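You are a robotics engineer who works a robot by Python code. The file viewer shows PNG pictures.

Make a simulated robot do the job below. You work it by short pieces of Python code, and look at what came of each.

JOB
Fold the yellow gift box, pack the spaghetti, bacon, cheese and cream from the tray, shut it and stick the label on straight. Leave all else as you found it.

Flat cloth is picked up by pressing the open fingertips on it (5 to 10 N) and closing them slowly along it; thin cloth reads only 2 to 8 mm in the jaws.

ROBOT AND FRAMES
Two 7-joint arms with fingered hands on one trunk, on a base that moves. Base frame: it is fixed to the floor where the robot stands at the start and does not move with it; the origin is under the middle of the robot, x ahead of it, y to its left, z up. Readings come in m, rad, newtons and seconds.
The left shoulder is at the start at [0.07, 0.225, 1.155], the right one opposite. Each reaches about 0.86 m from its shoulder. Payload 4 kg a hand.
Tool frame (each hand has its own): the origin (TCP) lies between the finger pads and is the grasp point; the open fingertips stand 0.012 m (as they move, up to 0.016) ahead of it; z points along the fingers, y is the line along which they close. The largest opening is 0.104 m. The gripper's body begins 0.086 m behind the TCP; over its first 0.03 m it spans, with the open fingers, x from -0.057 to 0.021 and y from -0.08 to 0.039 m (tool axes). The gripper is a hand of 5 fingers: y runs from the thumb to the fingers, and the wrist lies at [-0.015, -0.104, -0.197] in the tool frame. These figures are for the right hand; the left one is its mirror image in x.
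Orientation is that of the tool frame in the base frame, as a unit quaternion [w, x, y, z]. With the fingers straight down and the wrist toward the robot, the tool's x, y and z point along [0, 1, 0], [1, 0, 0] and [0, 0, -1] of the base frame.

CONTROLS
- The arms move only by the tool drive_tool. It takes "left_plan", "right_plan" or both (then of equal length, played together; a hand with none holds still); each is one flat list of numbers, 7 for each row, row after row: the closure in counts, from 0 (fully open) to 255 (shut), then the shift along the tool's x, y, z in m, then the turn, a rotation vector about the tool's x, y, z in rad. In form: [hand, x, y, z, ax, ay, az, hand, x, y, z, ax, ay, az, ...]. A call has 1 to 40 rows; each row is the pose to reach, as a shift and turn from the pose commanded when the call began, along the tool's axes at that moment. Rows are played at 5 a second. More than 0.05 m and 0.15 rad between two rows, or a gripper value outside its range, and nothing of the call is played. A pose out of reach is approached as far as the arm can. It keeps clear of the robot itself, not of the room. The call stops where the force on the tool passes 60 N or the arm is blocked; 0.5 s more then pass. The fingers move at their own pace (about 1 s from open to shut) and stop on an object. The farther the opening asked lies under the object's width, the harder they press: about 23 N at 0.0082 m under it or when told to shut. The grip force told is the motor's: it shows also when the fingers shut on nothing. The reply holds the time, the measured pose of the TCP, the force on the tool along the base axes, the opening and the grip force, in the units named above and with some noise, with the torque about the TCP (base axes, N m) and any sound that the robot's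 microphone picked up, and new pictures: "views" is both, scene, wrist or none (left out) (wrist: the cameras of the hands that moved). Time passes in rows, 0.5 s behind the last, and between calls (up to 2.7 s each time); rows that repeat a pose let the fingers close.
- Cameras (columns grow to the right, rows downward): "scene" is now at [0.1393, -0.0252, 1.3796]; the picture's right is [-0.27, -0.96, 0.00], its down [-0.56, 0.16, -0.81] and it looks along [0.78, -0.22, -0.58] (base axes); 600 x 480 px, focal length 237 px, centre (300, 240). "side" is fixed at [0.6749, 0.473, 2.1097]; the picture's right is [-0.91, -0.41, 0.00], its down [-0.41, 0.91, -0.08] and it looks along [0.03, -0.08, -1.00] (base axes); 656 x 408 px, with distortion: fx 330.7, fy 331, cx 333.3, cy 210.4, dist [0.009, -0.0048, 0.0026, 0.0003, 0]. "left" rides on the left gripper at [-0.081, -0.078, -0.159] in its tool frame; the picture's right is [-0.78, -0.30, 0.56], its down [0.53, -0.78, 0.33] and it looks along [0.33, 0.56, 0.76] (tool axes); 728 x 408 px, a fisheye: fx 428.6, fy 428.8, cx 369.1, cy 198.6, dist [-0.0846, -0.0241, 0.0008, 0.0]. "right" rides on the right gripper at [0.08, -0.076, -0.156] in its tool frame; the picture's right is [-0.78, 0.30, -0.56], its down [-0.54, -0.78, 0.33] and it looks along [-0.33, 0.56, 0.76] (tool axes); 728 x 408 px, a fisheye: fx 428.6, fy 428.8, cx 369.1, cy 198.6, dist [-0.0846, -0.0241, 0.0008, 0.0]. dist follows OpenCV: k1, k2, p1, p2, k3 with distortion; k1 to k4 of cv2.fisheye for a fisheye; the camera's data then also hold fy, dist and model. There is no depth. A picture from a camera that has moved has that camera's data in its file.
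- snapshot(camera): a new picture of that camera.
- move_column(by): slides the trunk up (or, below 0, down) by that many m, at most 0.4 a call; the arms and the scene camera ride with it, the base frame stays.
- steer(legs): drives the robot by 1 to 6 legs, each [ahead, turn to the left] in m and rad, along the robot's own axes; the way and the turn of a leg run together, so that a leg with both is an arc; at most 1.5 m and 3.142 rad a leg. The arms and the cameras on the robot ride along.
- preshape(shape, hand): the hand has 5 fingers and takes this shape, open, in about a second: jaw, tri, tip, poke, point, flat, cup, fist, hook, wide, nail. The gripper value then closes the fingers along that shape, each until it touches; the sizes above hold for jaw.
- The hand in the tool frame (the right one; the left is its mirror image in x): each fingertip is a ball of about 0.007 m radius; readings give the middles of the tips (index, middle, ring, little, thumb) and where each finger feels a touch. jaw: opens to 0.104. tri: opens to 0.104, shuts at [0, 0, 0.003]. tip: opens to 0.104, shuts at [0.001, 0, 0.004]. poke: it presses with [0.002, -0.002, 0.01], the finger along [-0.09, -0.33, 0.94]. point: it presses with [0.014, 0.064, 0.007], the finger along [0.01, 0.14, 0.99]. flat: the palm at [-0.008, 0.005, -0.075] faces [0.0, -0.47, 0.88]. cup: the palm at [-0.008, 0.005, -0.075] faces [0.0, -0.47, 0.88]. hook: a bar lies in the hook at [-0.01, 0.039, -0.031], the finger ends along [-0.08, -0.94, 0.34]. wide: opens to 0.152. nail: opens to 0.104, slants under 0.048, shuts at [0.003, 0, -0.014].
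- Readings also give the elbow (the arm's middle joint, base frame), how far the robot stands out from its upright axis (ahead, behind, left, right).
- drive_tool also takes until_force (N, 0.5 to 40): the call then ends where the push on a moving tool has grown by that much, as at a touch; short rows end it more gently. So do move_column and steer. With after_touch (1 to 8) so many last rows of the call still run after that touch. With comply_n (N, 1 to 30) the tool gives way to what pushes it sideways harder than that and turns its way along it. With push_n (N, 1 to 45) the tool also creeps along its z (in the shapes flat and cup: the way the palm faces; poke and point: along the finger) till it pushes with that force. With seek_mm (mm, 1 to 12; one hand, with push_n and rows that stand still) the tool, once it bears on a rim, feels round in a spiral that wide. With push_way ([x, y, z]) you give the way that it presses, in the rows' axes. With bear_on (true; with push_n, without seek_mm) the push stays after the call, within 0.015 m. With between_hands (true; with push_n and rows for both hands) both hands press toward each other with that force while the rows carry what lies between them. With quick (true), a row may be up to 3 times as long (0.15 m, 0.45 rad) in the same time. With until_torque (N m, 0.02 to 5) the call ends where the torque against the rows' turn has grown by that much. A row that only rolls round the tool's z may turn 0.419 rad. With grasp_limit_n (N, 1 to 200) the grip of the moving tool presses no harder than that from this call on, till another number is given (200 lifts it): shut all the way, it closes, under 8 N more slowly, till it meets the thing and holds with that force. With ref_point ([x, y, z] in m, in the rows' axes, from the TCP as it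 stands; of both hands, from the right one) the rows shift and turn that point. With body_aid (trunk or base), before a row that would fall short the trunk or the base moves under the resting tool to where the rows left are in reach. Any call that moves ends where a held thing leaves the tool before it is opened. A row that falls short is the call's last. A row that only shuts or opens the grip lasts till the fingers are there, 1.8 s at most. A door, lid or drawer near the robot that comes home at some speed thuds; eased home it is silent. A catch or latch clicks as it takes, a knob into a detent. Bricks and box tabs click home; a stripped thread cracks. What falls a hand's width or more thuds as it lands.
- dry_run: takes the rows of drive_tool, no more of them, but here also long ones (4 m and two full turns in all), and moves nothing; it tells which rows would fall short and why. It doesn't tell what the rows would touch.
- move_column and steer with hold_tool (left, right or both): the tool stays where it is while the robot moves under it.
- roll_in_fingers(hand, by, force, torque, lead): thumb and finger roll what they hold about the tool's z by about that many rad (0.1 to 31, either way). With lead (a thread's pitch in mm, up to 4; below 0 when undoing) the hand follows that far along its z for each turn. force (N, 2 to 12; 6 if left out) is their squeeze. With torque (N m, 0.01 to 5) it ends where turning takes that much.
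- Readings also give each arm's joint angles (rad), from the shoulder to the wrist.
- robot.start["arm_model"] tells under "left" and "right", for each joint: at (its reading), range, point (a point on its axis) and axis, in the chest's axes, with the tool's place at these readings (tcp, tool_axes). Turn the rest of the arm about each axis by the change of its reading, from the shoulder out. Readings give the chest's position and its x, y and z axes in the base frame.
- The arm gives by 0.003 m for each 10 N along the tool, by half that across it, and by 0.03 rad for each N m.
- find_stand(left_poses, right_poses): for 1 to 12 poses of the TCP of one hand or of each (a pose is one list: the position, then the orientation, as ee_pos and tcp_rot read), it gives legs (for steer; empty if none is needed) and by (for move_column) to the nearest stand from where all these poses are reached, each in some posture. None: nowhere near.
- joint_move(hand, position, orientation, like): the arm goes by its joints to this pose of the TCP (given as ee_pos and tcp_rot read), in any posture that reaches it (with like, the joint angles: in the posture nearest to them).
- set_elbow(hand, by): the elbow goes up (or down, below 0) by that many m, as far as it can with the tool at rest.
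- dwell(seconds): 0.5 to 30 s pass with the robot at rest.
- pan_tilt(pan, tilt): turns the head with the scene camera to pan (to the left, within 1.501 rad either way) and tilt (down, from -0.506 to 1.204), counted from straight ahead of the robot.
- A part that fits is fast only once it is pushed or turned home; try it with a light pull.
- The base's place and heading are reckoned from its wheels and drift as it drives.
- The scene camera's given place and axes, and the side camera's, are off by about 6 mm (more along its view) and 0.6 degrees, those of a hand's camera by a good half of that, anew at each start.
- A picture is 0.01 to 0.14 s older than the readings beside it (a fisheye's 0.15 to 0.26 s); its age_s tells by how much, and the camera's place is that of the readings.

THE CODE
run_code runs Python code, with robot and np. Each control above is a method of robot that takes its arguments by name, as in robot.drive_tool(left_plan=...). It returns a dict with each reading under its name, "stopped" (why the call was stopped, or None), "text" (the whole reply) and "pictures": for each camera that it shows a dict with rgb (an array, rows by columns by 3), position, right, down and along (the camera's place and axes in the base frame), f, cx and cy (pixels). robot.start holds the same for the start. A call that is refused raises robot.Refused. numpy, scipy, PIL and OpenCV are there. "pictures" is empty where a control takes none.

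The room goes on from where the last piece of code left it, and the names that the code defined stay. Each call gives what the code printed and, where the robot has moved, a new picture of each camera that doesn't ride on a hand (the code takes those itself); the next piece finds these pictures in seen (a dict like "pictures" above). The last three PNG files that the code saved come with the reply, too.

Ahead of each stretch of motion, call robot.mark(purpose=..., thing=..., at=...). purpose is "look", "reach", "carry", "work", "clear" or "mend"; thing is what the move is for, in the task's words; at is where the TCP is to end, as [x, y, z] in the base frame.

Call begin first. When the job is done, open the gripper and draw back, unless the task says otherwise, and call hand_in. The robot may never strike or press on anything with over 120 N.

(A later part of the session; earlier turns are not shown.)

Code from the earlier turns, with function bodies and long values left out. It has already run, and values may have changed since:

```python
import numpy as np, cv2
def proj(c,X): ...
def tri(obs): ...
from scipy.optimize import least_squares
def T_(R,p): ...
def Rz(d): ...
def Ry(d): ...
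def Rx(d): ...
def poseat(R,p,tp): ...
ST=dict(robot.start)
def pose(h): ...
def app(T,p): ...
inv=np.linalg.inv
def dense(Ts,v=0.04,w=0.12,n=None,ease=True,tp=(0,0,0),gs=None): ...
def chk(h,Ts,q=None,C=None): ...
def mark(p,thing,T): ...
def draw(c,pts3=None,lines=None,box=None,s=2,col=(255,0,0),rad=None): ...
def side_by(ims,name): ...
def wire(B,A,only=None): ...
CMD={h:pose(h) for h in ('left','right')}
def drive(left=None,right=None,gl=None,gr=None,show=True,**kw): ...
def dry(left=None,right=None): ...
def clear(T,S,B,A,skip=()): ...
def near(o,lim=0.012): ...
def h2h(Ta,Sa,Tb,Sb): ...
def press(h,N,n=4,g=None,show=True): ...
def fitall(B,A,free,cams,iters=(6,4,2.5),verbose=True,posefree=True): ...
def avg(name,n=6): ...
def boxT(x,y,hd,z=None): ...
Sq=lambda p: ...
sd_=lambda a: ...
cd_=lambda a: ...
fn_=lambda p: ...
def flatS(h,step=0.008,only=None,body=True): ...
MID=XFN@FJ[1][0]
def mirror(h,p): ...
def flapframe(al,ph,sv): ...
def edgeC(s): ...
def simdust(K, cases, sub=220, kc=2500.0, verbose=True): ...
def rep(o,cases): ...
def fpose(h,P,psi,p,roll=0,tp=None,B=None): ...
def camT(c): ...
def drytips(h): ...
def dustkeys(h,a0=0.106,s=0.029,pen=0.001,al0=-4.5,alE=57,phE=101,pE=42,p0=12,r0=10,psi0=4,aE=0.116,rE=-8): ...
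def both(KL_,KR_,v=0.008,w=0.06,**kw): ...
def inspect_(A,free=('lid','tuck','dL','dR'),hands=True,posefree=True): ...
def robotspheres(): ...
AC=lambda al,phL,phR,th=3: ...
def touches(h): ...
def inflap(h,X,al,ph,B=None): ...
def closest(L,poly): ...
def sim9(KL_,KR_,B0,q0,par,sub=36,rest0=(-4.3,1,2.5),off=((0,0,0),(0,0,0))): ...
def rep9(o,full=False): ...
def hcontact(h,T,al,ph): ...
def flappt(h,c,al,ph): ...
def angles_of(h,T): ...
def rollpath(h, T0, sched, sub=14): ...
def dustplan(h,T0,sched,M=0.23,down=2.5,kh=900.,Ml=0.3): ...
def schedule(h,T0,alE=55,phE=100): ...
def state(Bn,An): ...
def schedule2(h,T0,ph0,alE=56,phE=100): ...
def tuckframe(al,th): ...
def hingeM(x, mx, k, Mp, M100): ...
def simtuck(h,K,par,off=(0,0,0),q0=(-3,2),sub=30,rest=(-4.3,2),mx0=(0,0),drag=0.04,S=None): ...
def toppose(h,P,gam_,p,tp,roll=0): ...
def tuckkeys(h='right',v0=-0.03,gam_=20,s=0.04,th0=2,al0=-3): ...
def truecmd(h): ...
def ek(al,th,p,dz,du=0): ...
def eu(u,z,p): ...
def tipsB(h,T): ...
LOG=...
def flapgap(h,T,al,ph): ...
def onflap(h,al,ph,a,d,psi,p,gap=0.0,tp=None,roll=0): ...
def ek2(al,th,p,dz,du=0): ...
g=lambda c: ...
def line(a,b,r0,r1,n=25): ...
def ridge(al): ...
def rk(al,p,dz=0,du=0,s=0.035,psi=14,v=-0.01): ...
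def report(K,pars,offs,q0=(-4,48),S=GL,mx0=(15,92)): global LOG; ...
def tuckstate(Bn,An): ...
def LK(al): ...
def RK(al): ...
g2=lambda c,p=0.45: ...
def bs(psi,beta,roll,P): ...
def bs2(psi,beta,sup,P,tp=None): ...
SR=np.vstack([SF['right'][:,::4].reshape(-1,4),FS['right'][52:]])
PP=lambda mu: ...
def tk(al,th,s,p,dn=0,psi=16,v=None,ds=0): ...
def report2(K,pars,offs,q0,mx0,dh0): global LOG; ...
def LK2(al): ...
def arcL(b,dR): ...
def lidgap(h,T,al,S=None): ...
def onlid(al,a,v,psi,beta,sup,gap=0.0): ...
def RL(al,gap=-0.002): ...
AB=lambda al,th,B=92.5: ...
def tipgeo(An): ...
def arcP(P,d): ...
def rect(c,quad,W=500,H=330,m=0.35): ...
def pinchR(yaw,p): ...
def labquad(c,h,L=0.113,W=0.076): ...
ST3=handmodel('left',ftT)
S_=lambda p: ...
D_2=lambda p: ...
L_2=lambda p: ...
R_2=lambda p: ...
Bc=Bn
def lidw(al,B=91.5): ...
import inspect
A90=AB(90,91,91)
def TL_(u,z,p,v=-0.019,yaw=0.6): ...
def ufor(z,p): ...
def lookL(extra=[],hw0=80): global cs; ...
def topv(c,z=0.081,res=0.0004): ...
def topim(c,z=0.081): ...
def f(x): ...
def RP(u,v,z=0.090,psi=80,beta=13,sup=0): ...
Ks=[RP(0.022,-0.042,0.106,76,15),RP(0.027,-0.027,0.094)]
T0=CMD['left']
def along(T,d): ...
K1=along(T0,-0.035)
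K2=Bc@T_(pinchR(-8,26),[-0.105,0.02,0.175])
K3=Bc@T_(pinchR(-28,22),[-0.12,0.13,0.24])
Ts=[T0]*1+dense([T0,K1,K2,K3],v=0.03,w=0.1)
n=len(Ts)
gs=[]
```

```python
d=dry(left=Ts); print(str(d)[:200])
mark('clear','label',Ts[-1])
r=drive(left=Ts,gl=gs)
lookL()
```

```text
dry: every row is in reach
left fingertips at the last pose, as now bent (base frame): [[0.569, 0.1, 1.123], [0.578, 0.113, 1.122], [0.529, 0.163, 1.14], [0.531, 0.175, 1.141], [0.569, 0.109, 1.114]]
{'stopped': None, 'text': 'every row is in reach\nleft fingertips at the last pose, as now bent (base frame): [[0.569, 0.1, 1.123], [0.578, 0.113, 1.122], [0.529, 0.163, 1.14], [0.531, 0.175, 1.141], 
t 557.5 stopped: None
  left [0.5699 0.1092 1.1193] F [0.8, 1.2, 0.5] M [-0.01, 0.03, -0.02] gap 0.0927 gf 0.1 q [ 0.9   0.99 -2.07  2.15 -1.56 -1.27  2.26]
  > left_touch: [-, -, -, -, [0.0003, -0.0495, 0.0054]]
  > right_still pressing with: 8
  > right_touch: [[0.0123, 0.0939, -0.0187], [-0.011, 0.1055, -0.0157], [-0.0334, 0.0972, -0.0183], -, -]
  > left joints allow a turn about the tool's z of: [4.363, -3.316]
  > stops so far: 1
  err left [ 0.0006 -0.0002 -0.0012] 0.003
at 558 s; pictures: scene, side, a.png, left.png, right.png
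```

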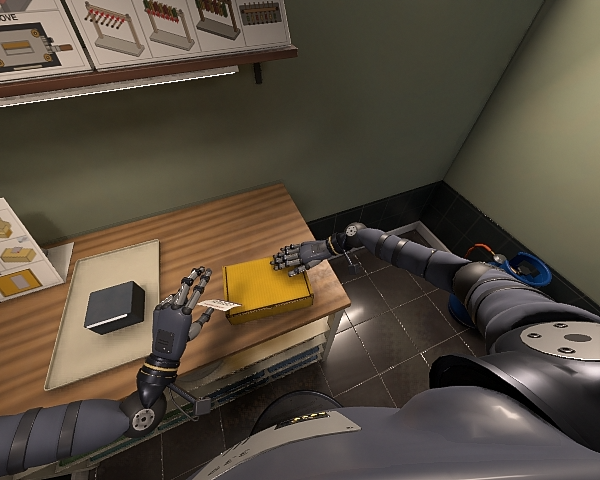

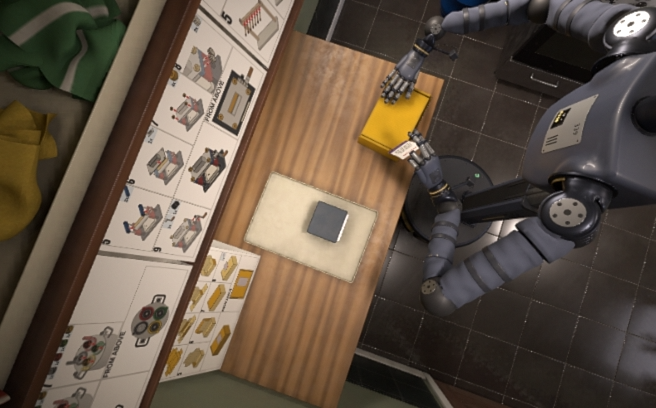

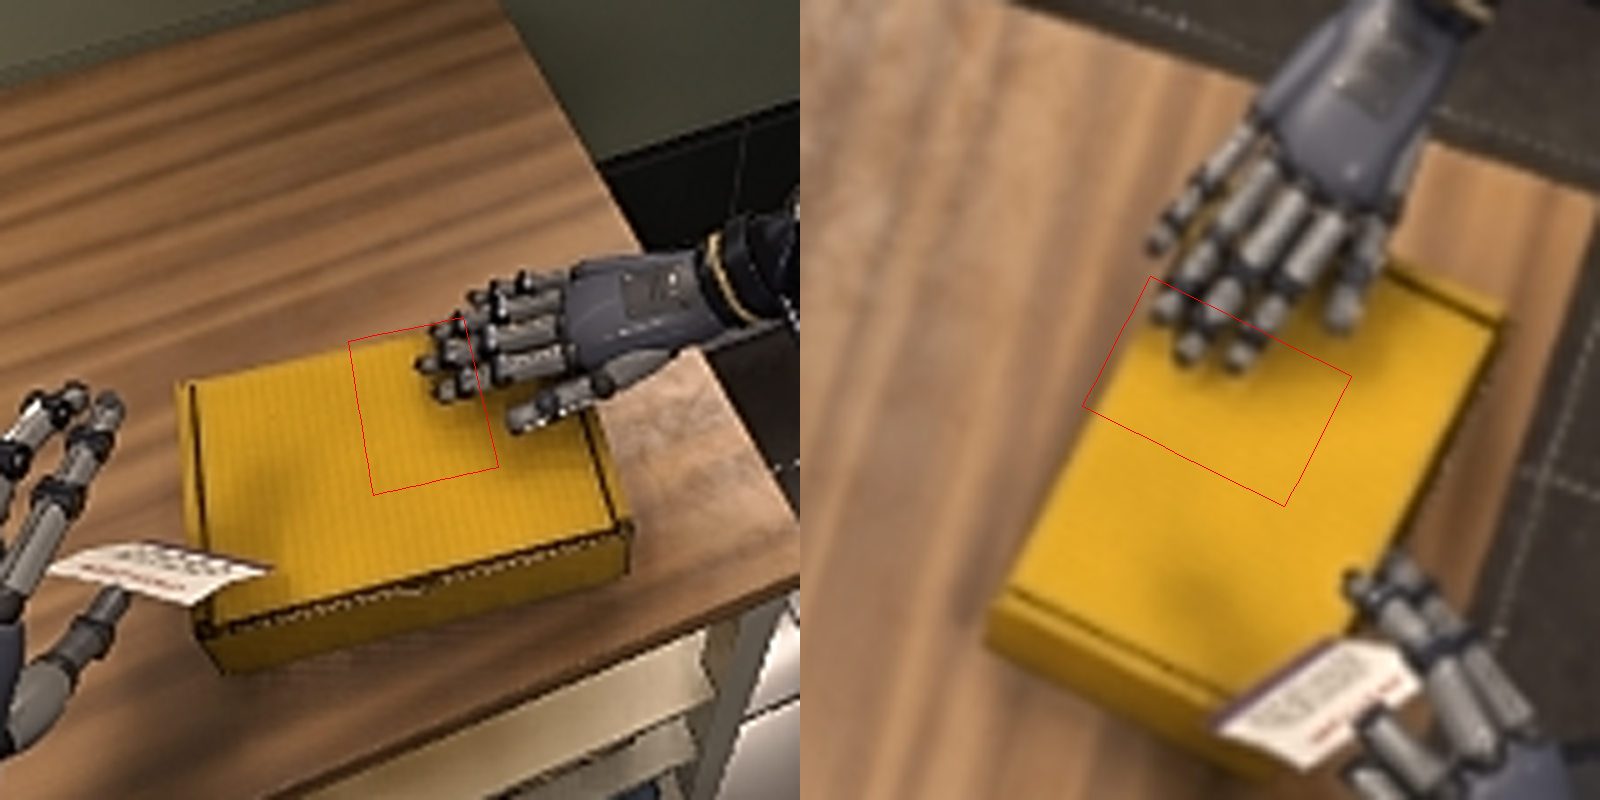

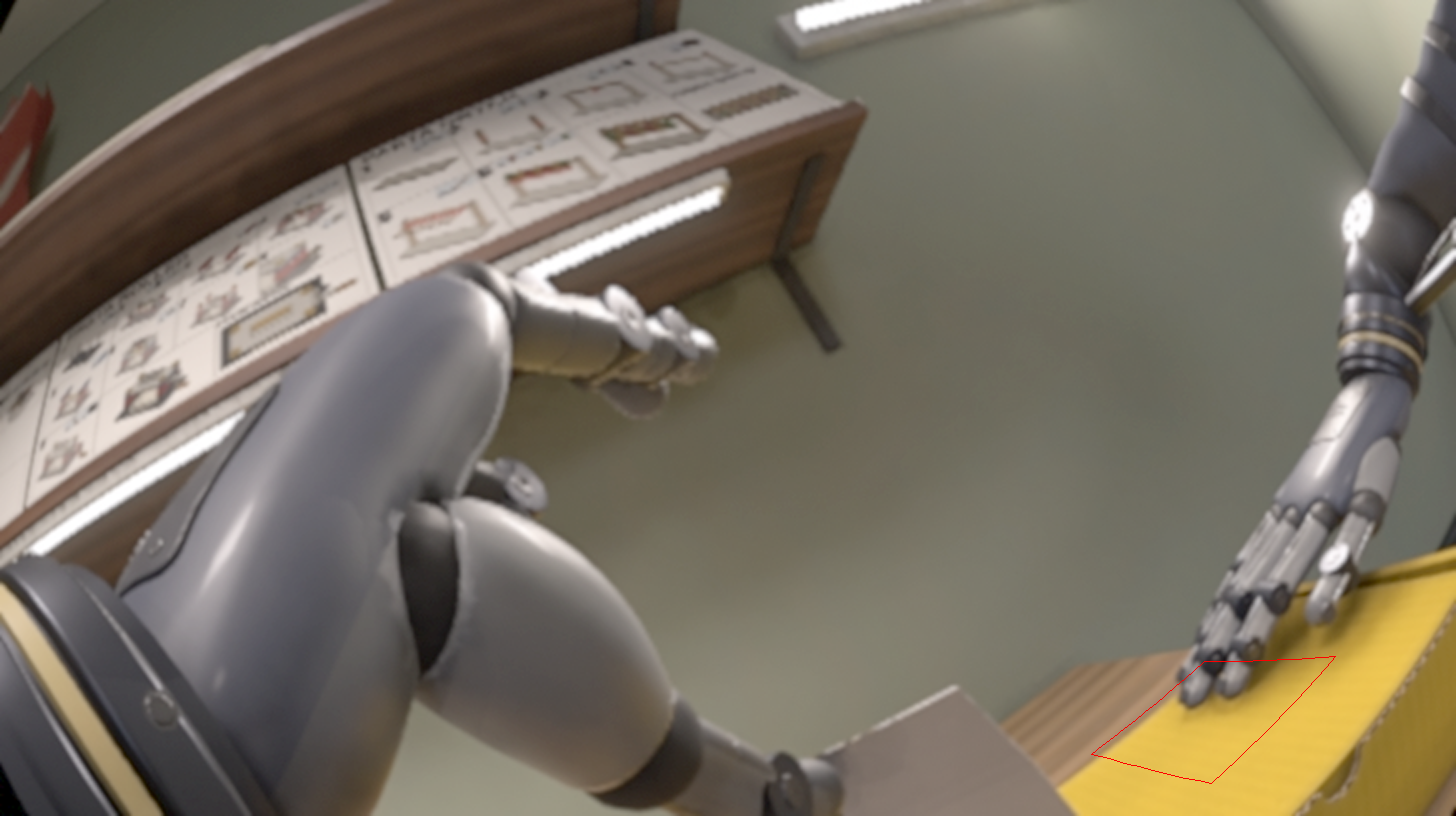

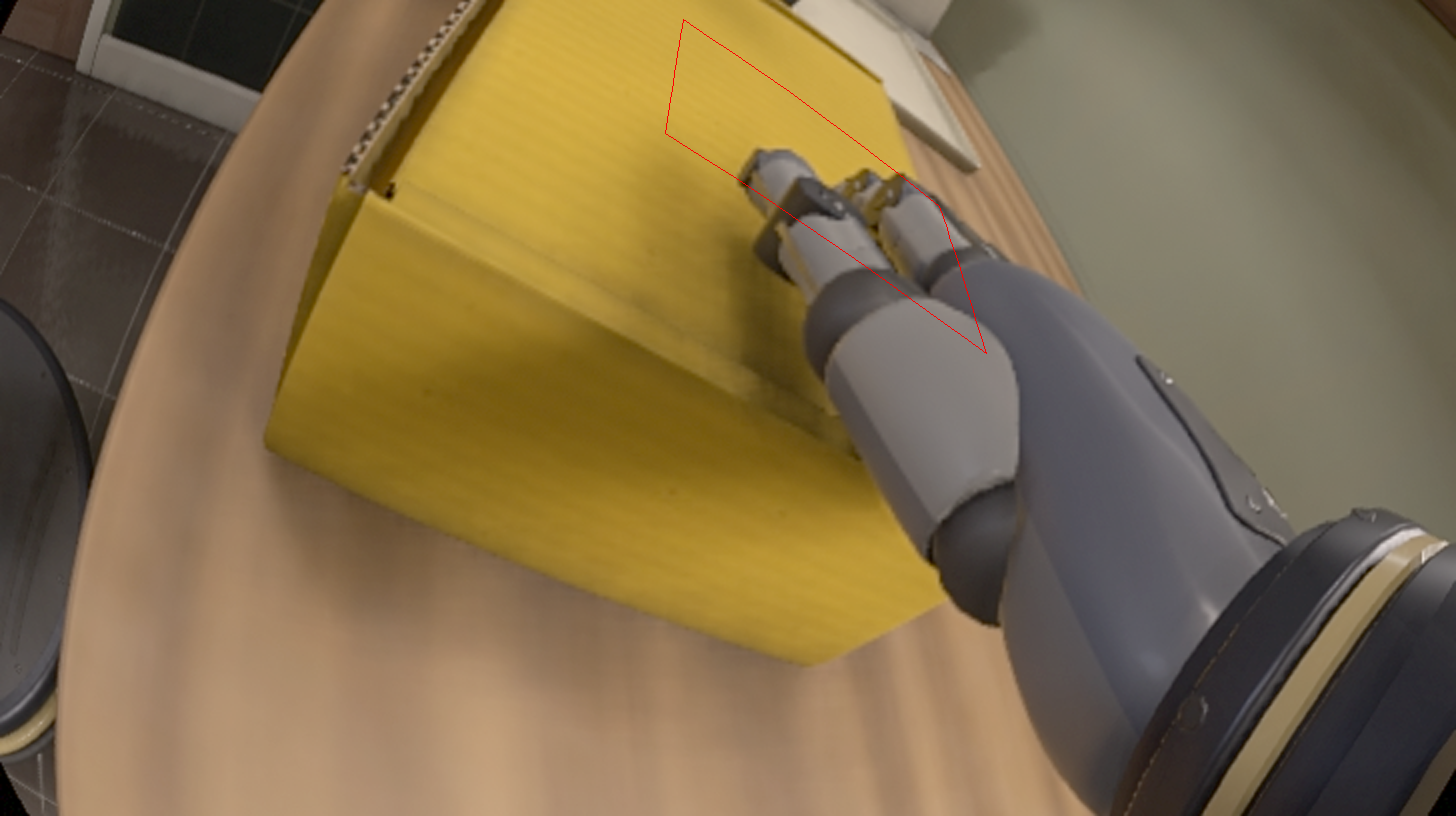

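```python
print(r['text'])
cs={n:avg(n,10) for n in ('scene','side','left','right')}
TLm=pose('left'); ft=np.array(ST['left_fingertips']); P=app(TLm,ft[4]); print(ft,P)
ims=[]; BX={}
for n,hw in (('scene',40),('side',32)):
    c=cs[n]; u,v=proj(c,P+[0.02,-0.01,0]); x0=int(u-hw); y0=int(v-hw); BX[n]=((x0,y0,x0+2*hw,y0+2*hw),400/hw)
    ims.append(draw(c,pts3=[P],rad=0.007,box=BX[n][0],s=BX[n][1]))
side_by(ims,'a.png'); print(BX)
draw(g(cs['left']),pts3=[P],rad=0.007,box=(300,270,600,408),s=5).save('left.png')
side_by([topim(cs['scene']),topim(cs['side'])],'b.png')
```

```text
time: 557.5
left_ee_pos: [0.5699, 0.1092, 1.1193]
left_tcp_rot: [0.486, 0.723, 0.407, 0.275]
left_ft_force: [0.8, 1.2, 0.5]
left_torque: [-0.01, 0.03, -0.02]
left_finger_gap: 0.0927
left_grasp_force: 0.1
left_shape: tri
left_fingertips: [[-0.0085, 0.0596, 0.0038], [0.0083, 0.0588, 0.0045], [0.0252, -0.0066, -0.0555], [0.0353, -0.0088, -0.0624], [0.0007, -0.0549, 0.0009]]
left_touch: [-, -, -, -, [0.0003, -0.0495, 0.0054]]
left_joint angles: [0.901, 0.993, -2.072, 2.147, -1.56, -1.267, 2.264]
left_elbow: [0.3799, 0.4935, 1.2715]
right_ee_pos: [0.6747, -0.1458, 0.9152]
right_tcp_rot: [0.02, 0.108, 0.984, 0.144]
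right_ft_force: [-2.7, 2.3, 7.6]
right_still pressing with: 8
right_torque: [0.65, -0.32, 0.23]
right_finger_gap: 0.0961
right_grasp_force: 0.1
right_shape: flat
right_fingertips: [[0.0116, 0.0963, -0.0248], [-0.0104, 0.1073, -0.0204], [-0.0326, 0.0982, -0.0249], [-0.0549, 0.0757, -0.0357], [0.0412, 0.056, -0.0465]]
right_touch: [[0.0123, 0.0939, -0.0187], [-0.011, 0.1055, -0.0157], [-0.0334, 0.0972, -0.0183], -, -]
right_joint angles: [0.578, 0.686, -0.976, 1.276, 1.906, -0.826, -1.433]
right_elbow: [0.3889, -0.4209, 1.1854]
left joints allow a turn about the tool's z of: [4.363, -3.316]
trunk travel left (down, up): [-0.894, 0.046]
robot x, y, heading: [0.1633, 0.0007, 0.003]
stands out: [0.587, 0.27, 0.566, 0.499]
chest position: [0.1612, -0.0003, 1.3995]
chest axes: [[1.0, 0.0029, 0.0011], [-0.0029, 1.0, 0.0], [-0.0011, 0.0, 1.0]]
head pan, tilt: [-0.3, 0.901]
stops so far: 1
[[-0.0085  0.0596  0.0038]
 [ 0.0083  0.0588  0.0045]
 [ 0.0252 -0.0066 -0.0555]
 [ 0.0353 -0.0088 -0.0624]
 [ 0.0007 -0.0549  0.0009]] [0.5533 0.1202 1.0681]
{'scene': ((172, 261, 252, 341), 10.0), 'side': ((375, 117, 439, 181), 12.5)}
at 563 s; pictures: a.png, left.png, b.png
```

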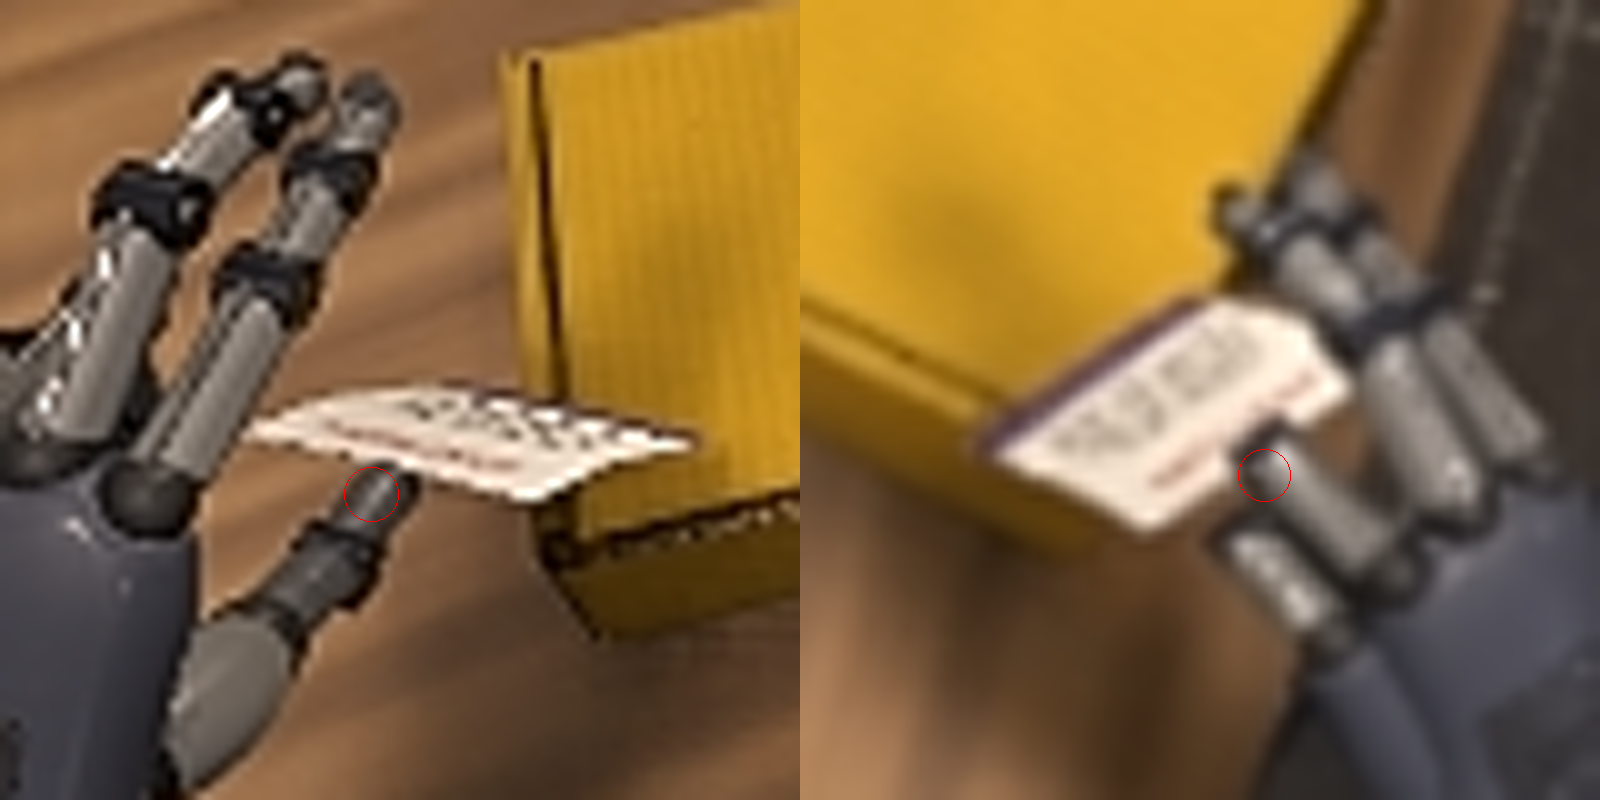

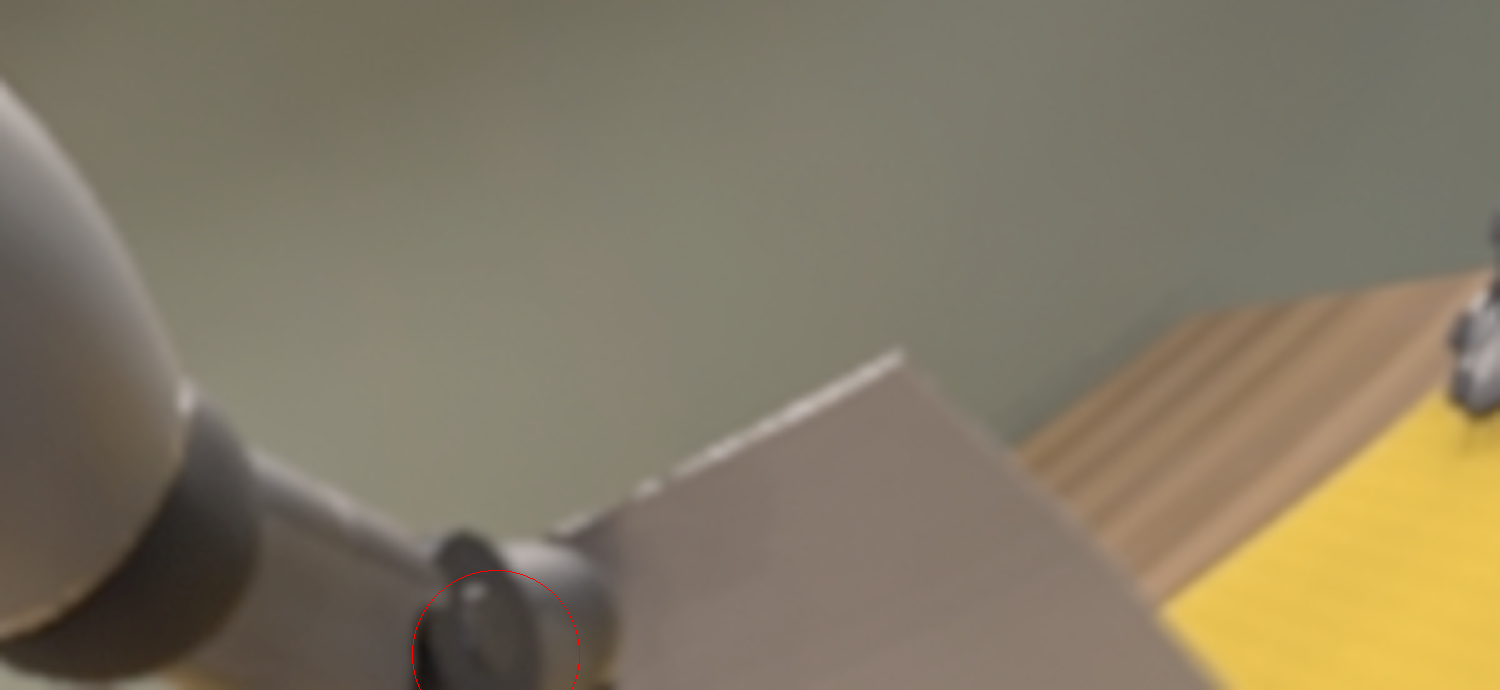

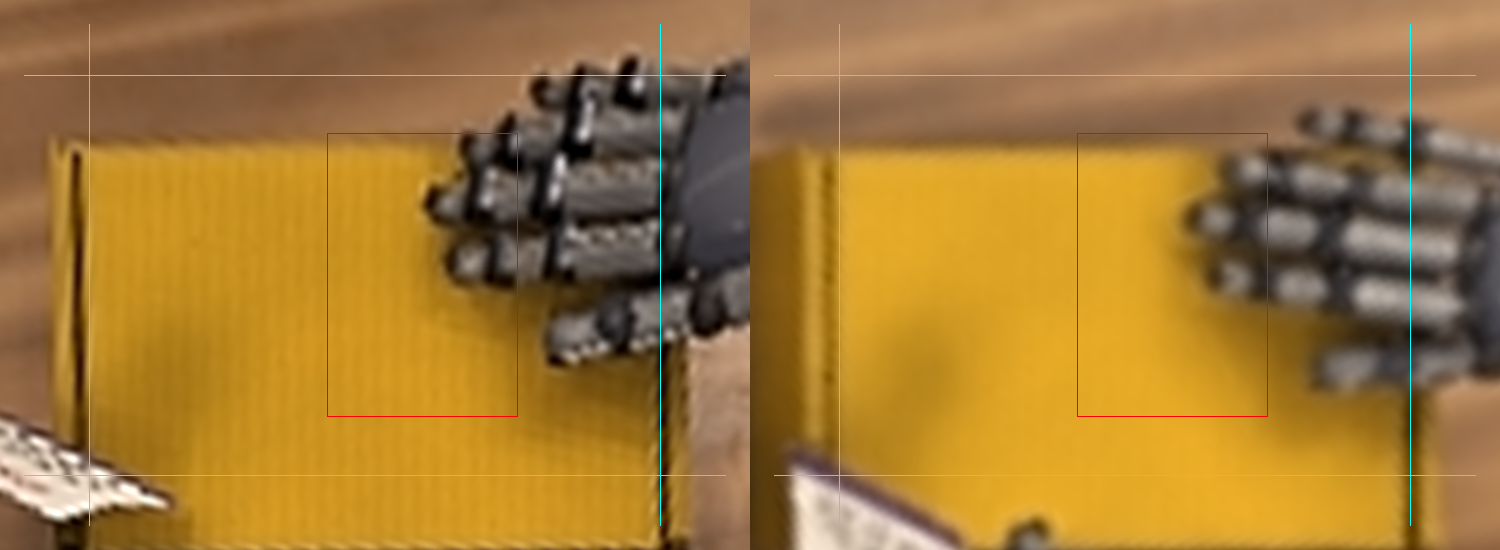

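```python
def px(n,x,y,off=0): b,s=BX[n]; return np.array([(x-off+0.5)/s-0.5+b[0],(y+0.5)/s-0.5+b[1]])
for nm,a,b in (('nearL',(243,437),(1145,535)),('nearR',(530,502),(1355,390)),('farR',(700,445),(1200,295)),('farL',(430,388),(975,445))):
    o=tri([(cs['scene'],px('scene',*a)),(cs['side'],px('side',*b,800))]); X=o[0] if isinstance(o,tuple) else o
    print(nm,o,'tool',np.round(app(inv(CMD['left']),X),4))
print(truecmd('left')[1:])
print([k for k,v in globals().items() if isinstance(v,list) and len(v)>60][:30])
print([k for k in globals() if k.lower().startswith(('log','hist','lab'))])
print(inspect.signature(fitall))
print(np.round(ST3[33:46],4))
```

```text
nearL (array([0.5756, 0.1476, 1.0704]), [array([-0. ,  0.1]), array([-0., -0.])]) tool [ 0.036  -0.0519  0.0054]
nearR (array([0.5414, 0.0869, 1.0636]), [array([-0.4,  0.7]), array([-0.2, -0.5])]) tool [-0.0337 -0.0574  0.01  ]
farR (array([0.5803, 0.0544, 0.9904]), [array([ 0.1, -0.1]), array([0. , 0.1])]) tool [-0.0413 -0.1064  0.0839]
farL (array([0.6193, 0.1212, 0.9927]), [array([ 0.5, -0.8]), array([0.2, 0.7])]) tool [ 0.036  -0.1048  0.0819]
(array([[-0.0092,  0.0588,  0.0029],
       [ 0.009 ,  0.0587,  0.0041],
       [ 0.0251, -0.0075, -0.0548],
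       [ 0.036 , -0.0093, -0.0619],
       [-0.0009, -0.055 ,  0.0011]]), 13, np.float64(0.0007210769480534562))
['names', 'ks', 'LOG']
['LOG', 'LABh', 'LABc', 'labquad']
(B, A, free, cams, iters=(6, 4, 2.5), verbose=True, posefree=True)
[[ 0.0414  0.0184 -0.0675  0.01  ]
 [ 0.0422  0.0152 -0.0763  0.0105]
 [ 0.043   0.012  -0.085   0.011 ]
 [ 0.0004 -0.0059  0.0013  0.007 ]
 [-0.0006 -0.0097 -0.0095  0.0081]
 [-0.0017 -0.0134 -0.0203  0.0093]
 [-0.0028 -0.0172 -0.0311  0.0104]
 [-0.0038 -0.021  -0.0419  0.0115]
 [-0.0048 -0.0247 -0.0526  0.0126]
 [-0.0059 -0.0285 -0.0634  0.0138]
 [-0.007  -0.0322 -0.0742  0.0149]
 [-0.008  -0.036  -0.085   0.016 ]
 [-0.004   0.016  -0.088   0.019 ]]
at 565 s; pictures: scene, side
```

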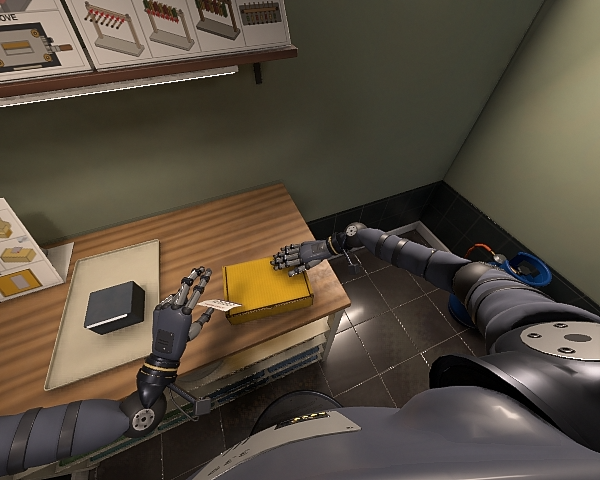

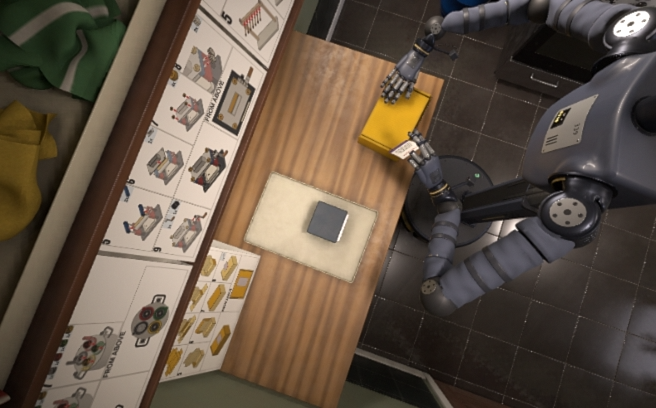

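```python
print(type(LOG[-1]), len(LOG))
e=LOG[-1]
print(e.keys() if isinstance(e,dict) else [type(x) for x in e])
for e in LOG[-22:]:
    d=e if isinstance(e,dict) else [x for x in e if isinstance(x,dict)][0]
    print(d.get('time'),d.get('left_shape'),d.get('left_finger_gap'),d.get('left_grasp_force'),d.get('left_ft_force'),[d['left_fingertips'][i] for i in (0,4)] if 'left_fingertips' in d else None,d.get('left_ee_pos'),d.get('stopped'))
```

```text
<class 'numpy.ndarray'> 200
[<class 'numpy.float64'>, <class 'numpy.float64'>, <class 'numpy.float64'>, <class 'numpy.float64'>, <class 'numpy.float64'>, <class 'numpy.float64'>]
Traceback (most recent call last):
  File "code341", line 5, in <module>
    d=e if isinstance(e,dict) else [x for x in e if isinstance(x,dict)][0]
                                   ~~~~~~~~~~~~~~~~~~~~~~~~~~~~~~~~~~~~^^^
IndexError: list index out of range
at 565 s; pictures: none, as the robot has not moved
```

```python
cs={n:avg(n,8) for n in ('scene','side','left')}
SLn=0.113/3; WL=0.076
def labm(x):
    # x: near-edge centre (tool frame), yaw, roll, slopes of the 3 strips (deg, down from tool z)
    c=np.array(x[:3]); R=Ry(x[3])@Rz(x[4]); e=R@[1,0,0]; pts=[c]
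    for s in x[5:8]: pts.append(pts[-1]+SLn*(R@[0,-sd_(s),cd_(s)]))
    pts=np.array(pts); return pts+e*WL/2, pts-e*WL/2   # left(+x) edge, right edge
def lablines(x,T):
    L,R=labm(x); return [app(T,L),app(T,R)]+[app(T,np.array([a,b])) for a,b in zip(L,R)]
def dseg(c,A,B,p):
    uv=proj(c,np.linspace(A,B,30)); d=np.linalg.norm(uv-p,axis=1); j=min(max(d.argmin(),1),28); t=uv[j+1]-uv[j-1]; t/=np.linalg.norm(t); return np.cross(t,p-uv[j])
TLc=CMD['left']
lp=lambda x,y:np.array([(x+0.5)/5-0.5+300,(y+0.5)/5-0.5+270])
def res(x):
    L,R=labm(x); L=app(TLc,L); R=app(TLc,R); o=[]
    o+=list(proj(cs['left'],R[0])-lp(902,350))
    o+=[dseg(cs['left'],R[0],L[0],lp(560,530)),dseg(cs['left'],R[0],R[1],lp(1160,612))]
    o+=list(proj(cs['scene'],L[0])-px('scene',238,437))+list(proj(cs['scene'],R[0])-px('scene',533,504))
    o+=list(proj(cs['side'],L[0])-px('side',1145,537,800))+list(proj(cs['side'],R[0])-px('side',1358,390,800))
    o+=list(0.7*(proj(cs['side'],L[3])-px('side',972,445,800)))
    o+=[0.5*dseg(cs['scene'],R[2],R[3],px('scene',700,445)),0.05*(x[6]-x[5]-8),0.1*(x[7]-x[6]-2)]
    return np.array(o)
o=least_squares(res,[0,-0.05,0.005,0,0,35,45,48],x_scale=[.001]*3+[1]*5); xl=o.x; print(np.round(xl,4),np.round(o.fun,1))
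ims=[draw(cs[n],lines=lablines(xl,TLc),pts3=[app(TLc,[0,-0.055,0.001])],rad=0.007,box=BX[n][0],s=BX[n][1]) for n in ('scene','side')]; side_by(ims,'a.png')
draw(g(cs['left']),lines=lablines(xl,TLc),pts3=[app(TLc,[0,-0.055,0.001])],rad=0.007,box=(300,270,600,408),s=5).save('left.png')
th=np.array([0,-0.055,0.001])-xl[:3]; s=xl[5]; print('thumb along',th@[0,-sd_(s),cd_(s)],'normal',th@[0,cd_(s),sd_(s)])
```

```text
[-0.002  -0.0477  0.0039  0.198  -2.2084 32.913  39.1062 41.1053] [-0.3  0.2  0.2  0.  -0.2 -0.2  0.1 -0.4  0.3 -0.3  2.4 -2.4 -0.5  0.2 -0.1 -0.1 -0. ]
thumb along 0.0015067718259536358 normal -0.00769456443432234
at 569 s; pictures: a.png, left.png
```

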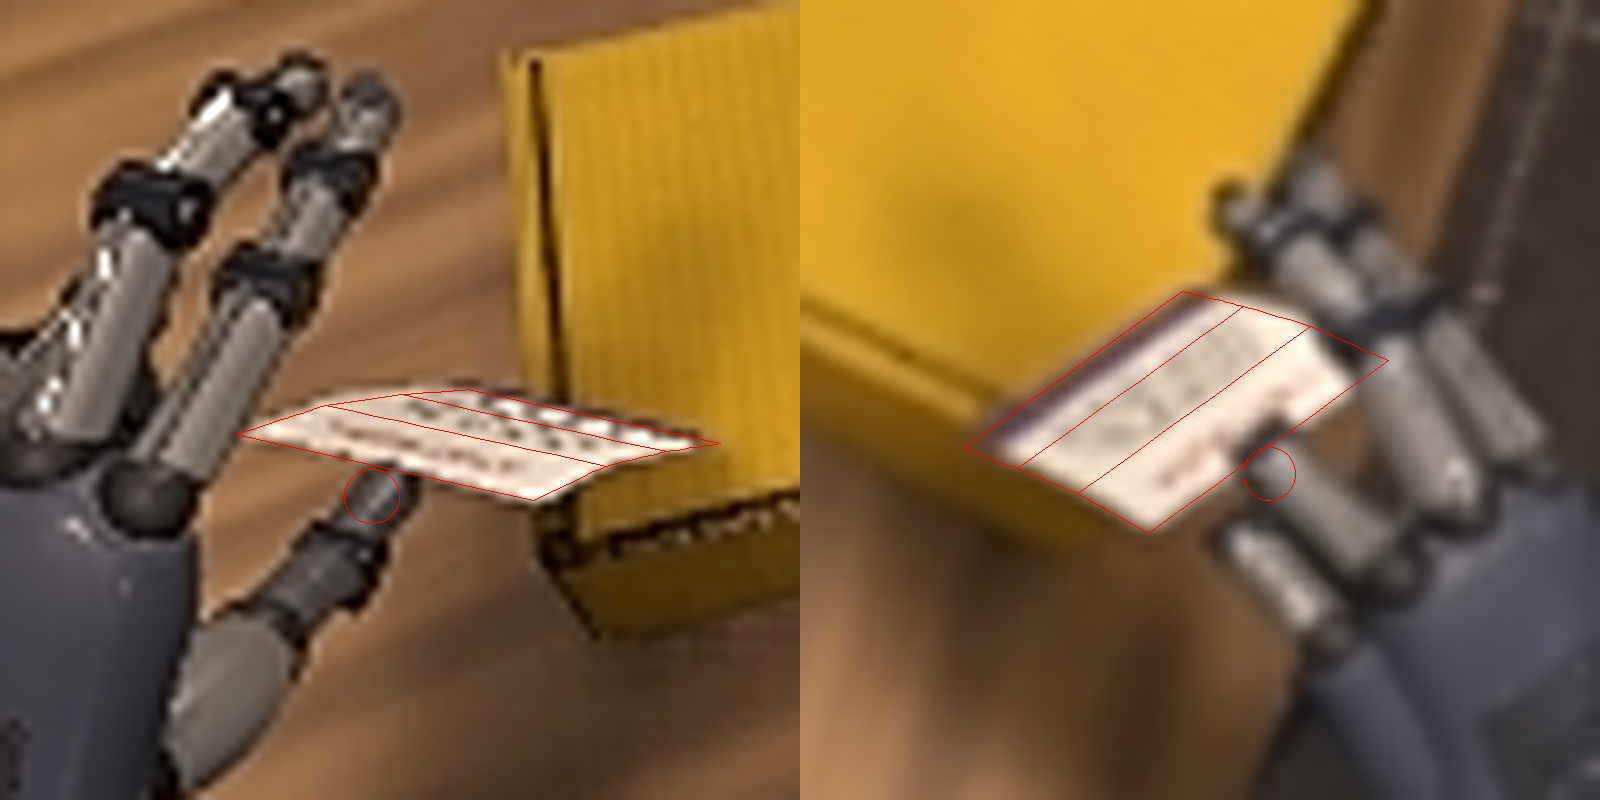

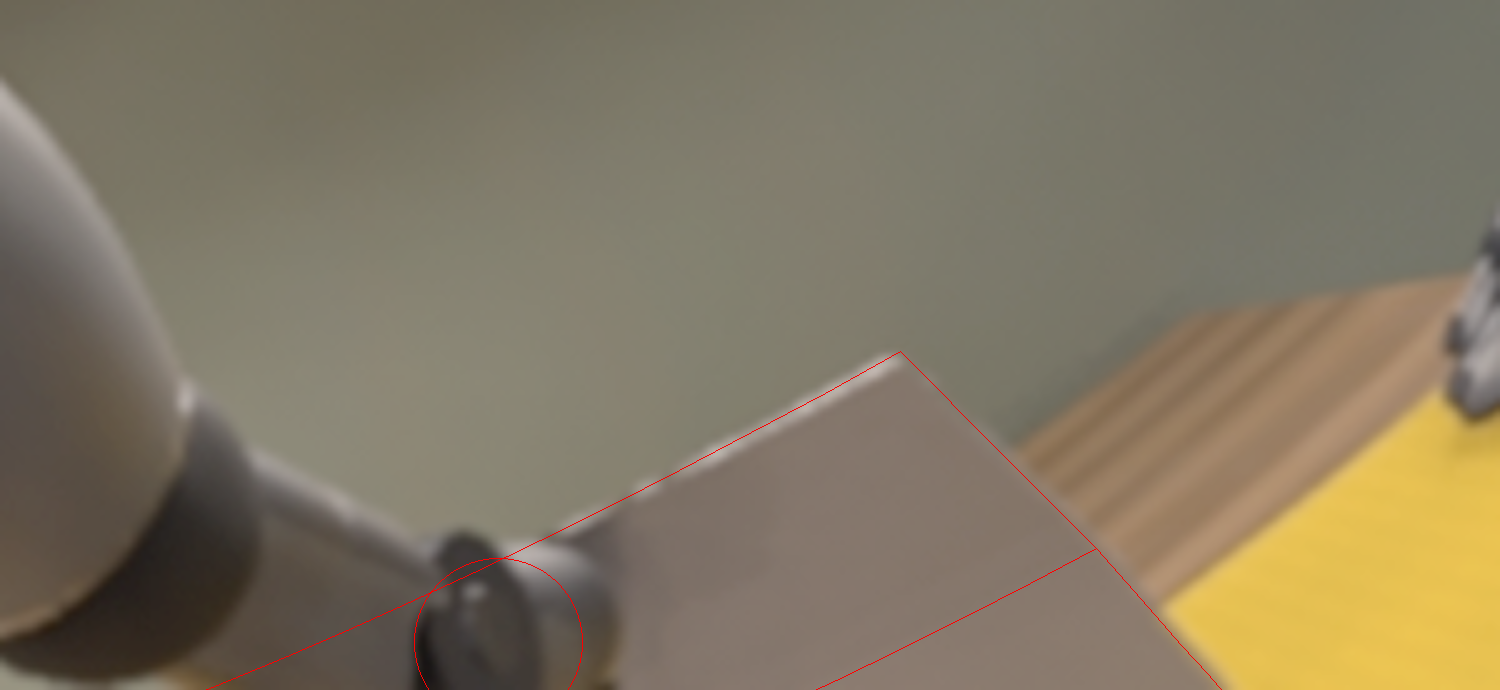

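```python
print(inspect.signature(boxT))
Bold=Bc.copy()
B1=Bc@T_(np.eye(3),[-0.0296,0.0015,0])
cams=[avg(n,6) for n in ('scene','side','right')]
try:
    o=fitall(B1,A90,[],cams); print(o if not isinstance(o,tuple) else [np.round(x,4) if isinstance(x,np.ndarray) else x for x in o])
except Exception as e:
    import traceback; traceback.print_exc()
```

```text
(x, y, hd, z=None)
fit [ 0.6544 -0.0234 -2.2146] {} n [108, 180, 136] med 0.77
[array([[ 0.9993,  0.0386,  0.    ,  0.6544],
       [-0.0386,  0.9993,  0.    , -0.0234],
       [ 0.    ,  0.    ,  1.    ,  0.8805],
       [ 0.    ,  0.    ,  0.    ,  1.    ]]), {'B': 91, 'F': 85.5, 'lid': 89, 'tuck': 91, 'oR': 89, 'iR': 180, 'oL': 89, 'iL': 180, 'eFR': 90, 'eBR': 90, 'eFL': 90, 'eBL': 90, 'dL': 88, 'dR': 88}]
at 572 s; pictures: none, as the robot has not moved
```

```python
Bc=o[0].copy(); ex=Bc[:3,0]; ey=Bc[:3,1]
Lq=app(Bc,labquad(np.array([0,-0.019,0.081]),0))
side_by([topim(avg('scene',10)),topim(avg('side',10))],'a.png')
# the card's last picture, for the label's place
c=avg('side',10); draw(c,box=(175,235,275,385),s=6).save('b.png')
c=avg('left',4); draw(g(c),lines=wire(Bc,A90),box=(480,250,728,408),s=5).save('left.png')
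```

```text
at 577 s; pictures: a.png, b.png, left.png
```

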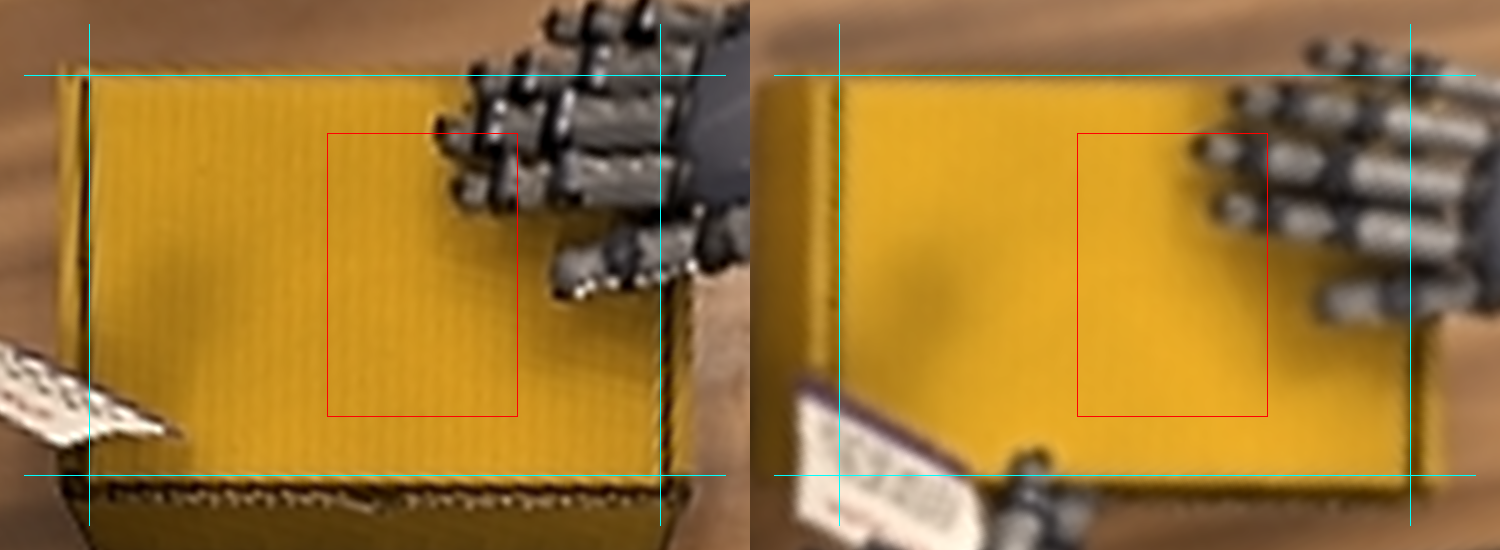

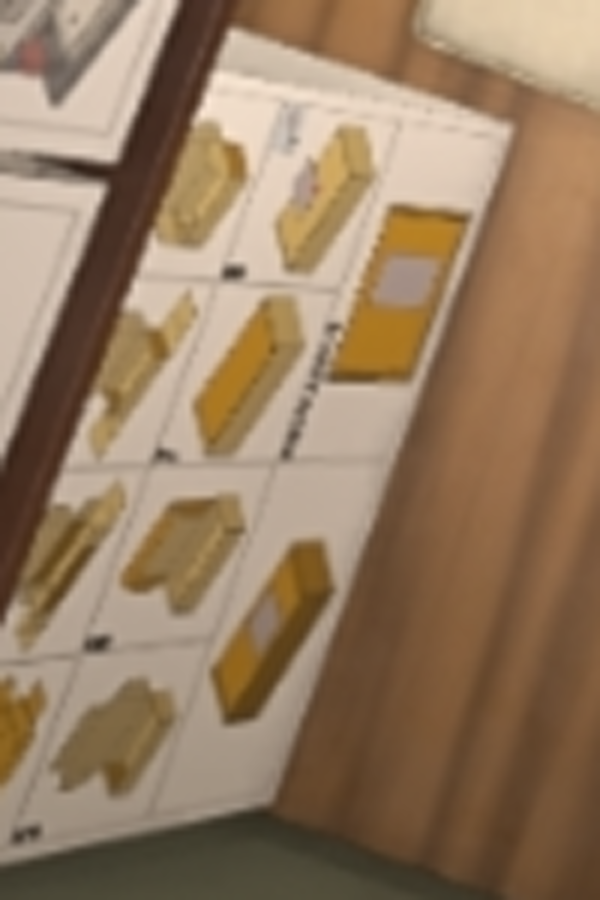

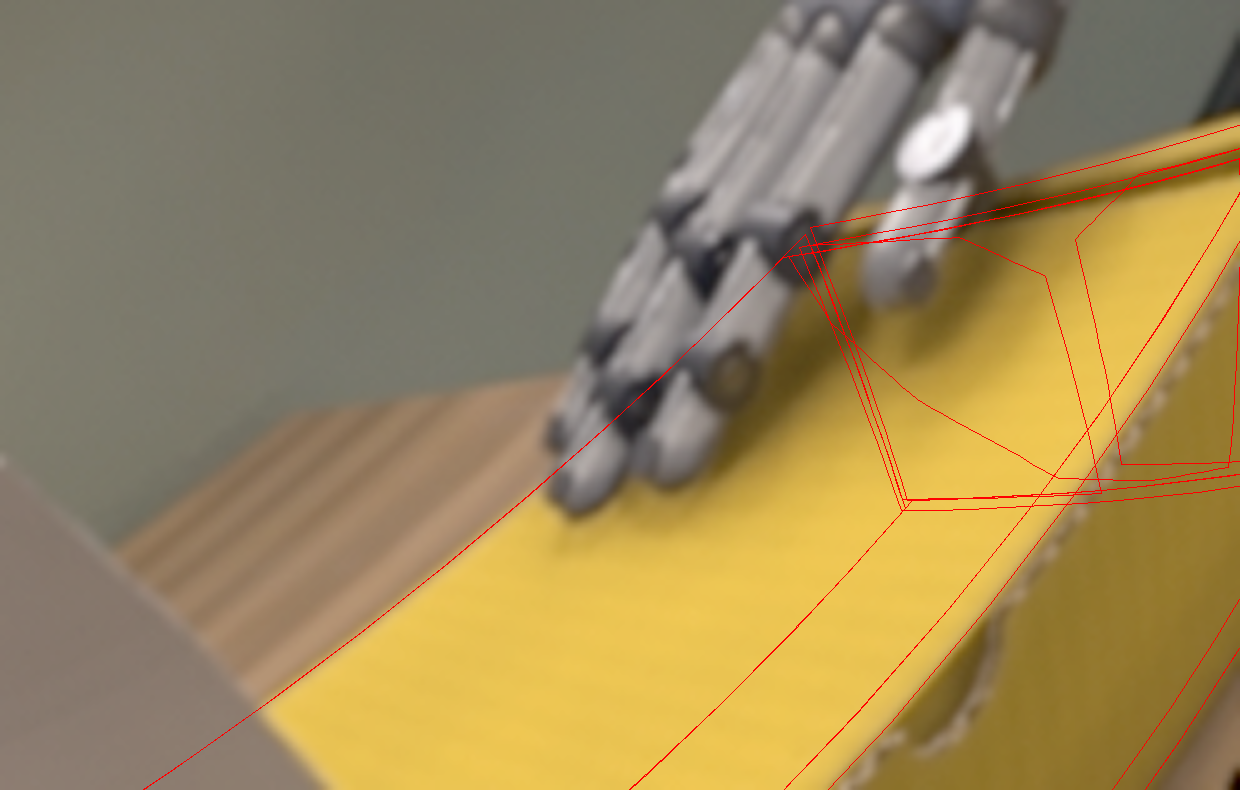

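```python
Tc,ftR,_,e=truecmd('right'); print(e,np.round((inv(Bc)@Tc)[:3,3],4),np.round((inv(Bc)@CMD['right'])[:3,3],4),np.round(app(inv(Bc)@Tc,MID),4))
CMD['right']=Tc
# sphere model of the open left hand: thumb turned about its base, index and middle opened
SO3=ST3.copy(); Rt=Rx(25)
SO3[36:45,:3]=(ST3[36:45,:3]-ST3[36,:3])@Rt.T+[0,-0.055,0.001]
print(np.round(SO3[36:45],3))
SO3[:18,1]+=np.clip((ST3[:18,2]+0.085)/0.088,0,1)*0.054
def TLab(u,z,p,v=-0.019,yaw=0.0,x=None):
    x=xl if x is None else x
    R=pinchR(yaw,p)@(Ry(x[3])@Rz(x[4])).T
    return Bc@poseat(R,[u,v,z],x[:3])
for p,z in ((3,0.100),(5,0.103),(8,0.105)):
    T=TLab(-0.0565+SLn*(1-cd_(p+33)),z,p); print(p,z,near(clear(T,SO3,Bc,A90),0.02),np.round(app(inv(Bc)@T,[0,-0.055,0.001]),4),'wrist',np.round(app(T,[0.015,-0.104,-0.197]),3),'cam',np.round(app(T,[-0.081,-0.078,-0.159]),3)); chk('left',[T])
Th=TLab(-0.022,0.178,5); L,R=labm(xl); print(np.round(app(inv(Bc)@Th,(L+R)/2),4))
```

```text
0.000899117469168792 [ 0.0252 -0.1243  0.0289] [ 0.0257 -0.1233  0.035 ] [ 0.0533 -0.0305  0.0761]
[[ 0.    -0.055  0.001  0.007]
 [-0.001 -0.054 -0.01   0.008]
 [-0.002 -0.053 -0.022  0.009]
 [-0.003 -0.052 -0.033  0.01 ]
 [-0.004 -0.05  -0.044  0.012]
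 [-0.005 -0.049 -0.056  0.013]
 [-0.006 -0.048 -0.067  0.014]
 [-0.007 -0.047 -0.079  0.015]
 [-0.008 -0.046 -0.09   0.016]]
3 0.1 lid:3(36) tuck:5(38) F:5(39) [-0.0526 -0.0167  0.093 ] wrist [ 0.402 -0.013  0.936] cam [ 0.437 -0.111  0.956]
margins 0.28 q [ 0.45  0.13 -1.73  1.21 -1.68 -1.73  2.03]
5 0.103 lid:6(36) tuck:9(38) F:10(39) [-0.052  -0.0167  0.0961] wrist [ 0.401 -0.013  0.946] cam [ 0.437 -0.111  0.965]
margins 0.3 q [ 0.46  0.15 -1.73  1.26 -1.64 -1.71  2.  ]
8 0.105 lid:9(36) tuck:12(38) F:14(39) [-0.0511 -0.0167  0.0983] wrist [ 0.401 -0.013  0.958] cam [ 0.437 -0.111  0.975]
margins 0.33 q [ 0.47  0.16 -1.72  1.32 -1.59 -1.68  1.97]
[[-0.022  -0.019   0.178 ]
 [ 0.0077 -0.019   0.1549]
 [ 0.0348 -0.019   0.1286]
 [ 0.0609 -0.019   0.1015]]
at 580 s; pictures: scene, side
```

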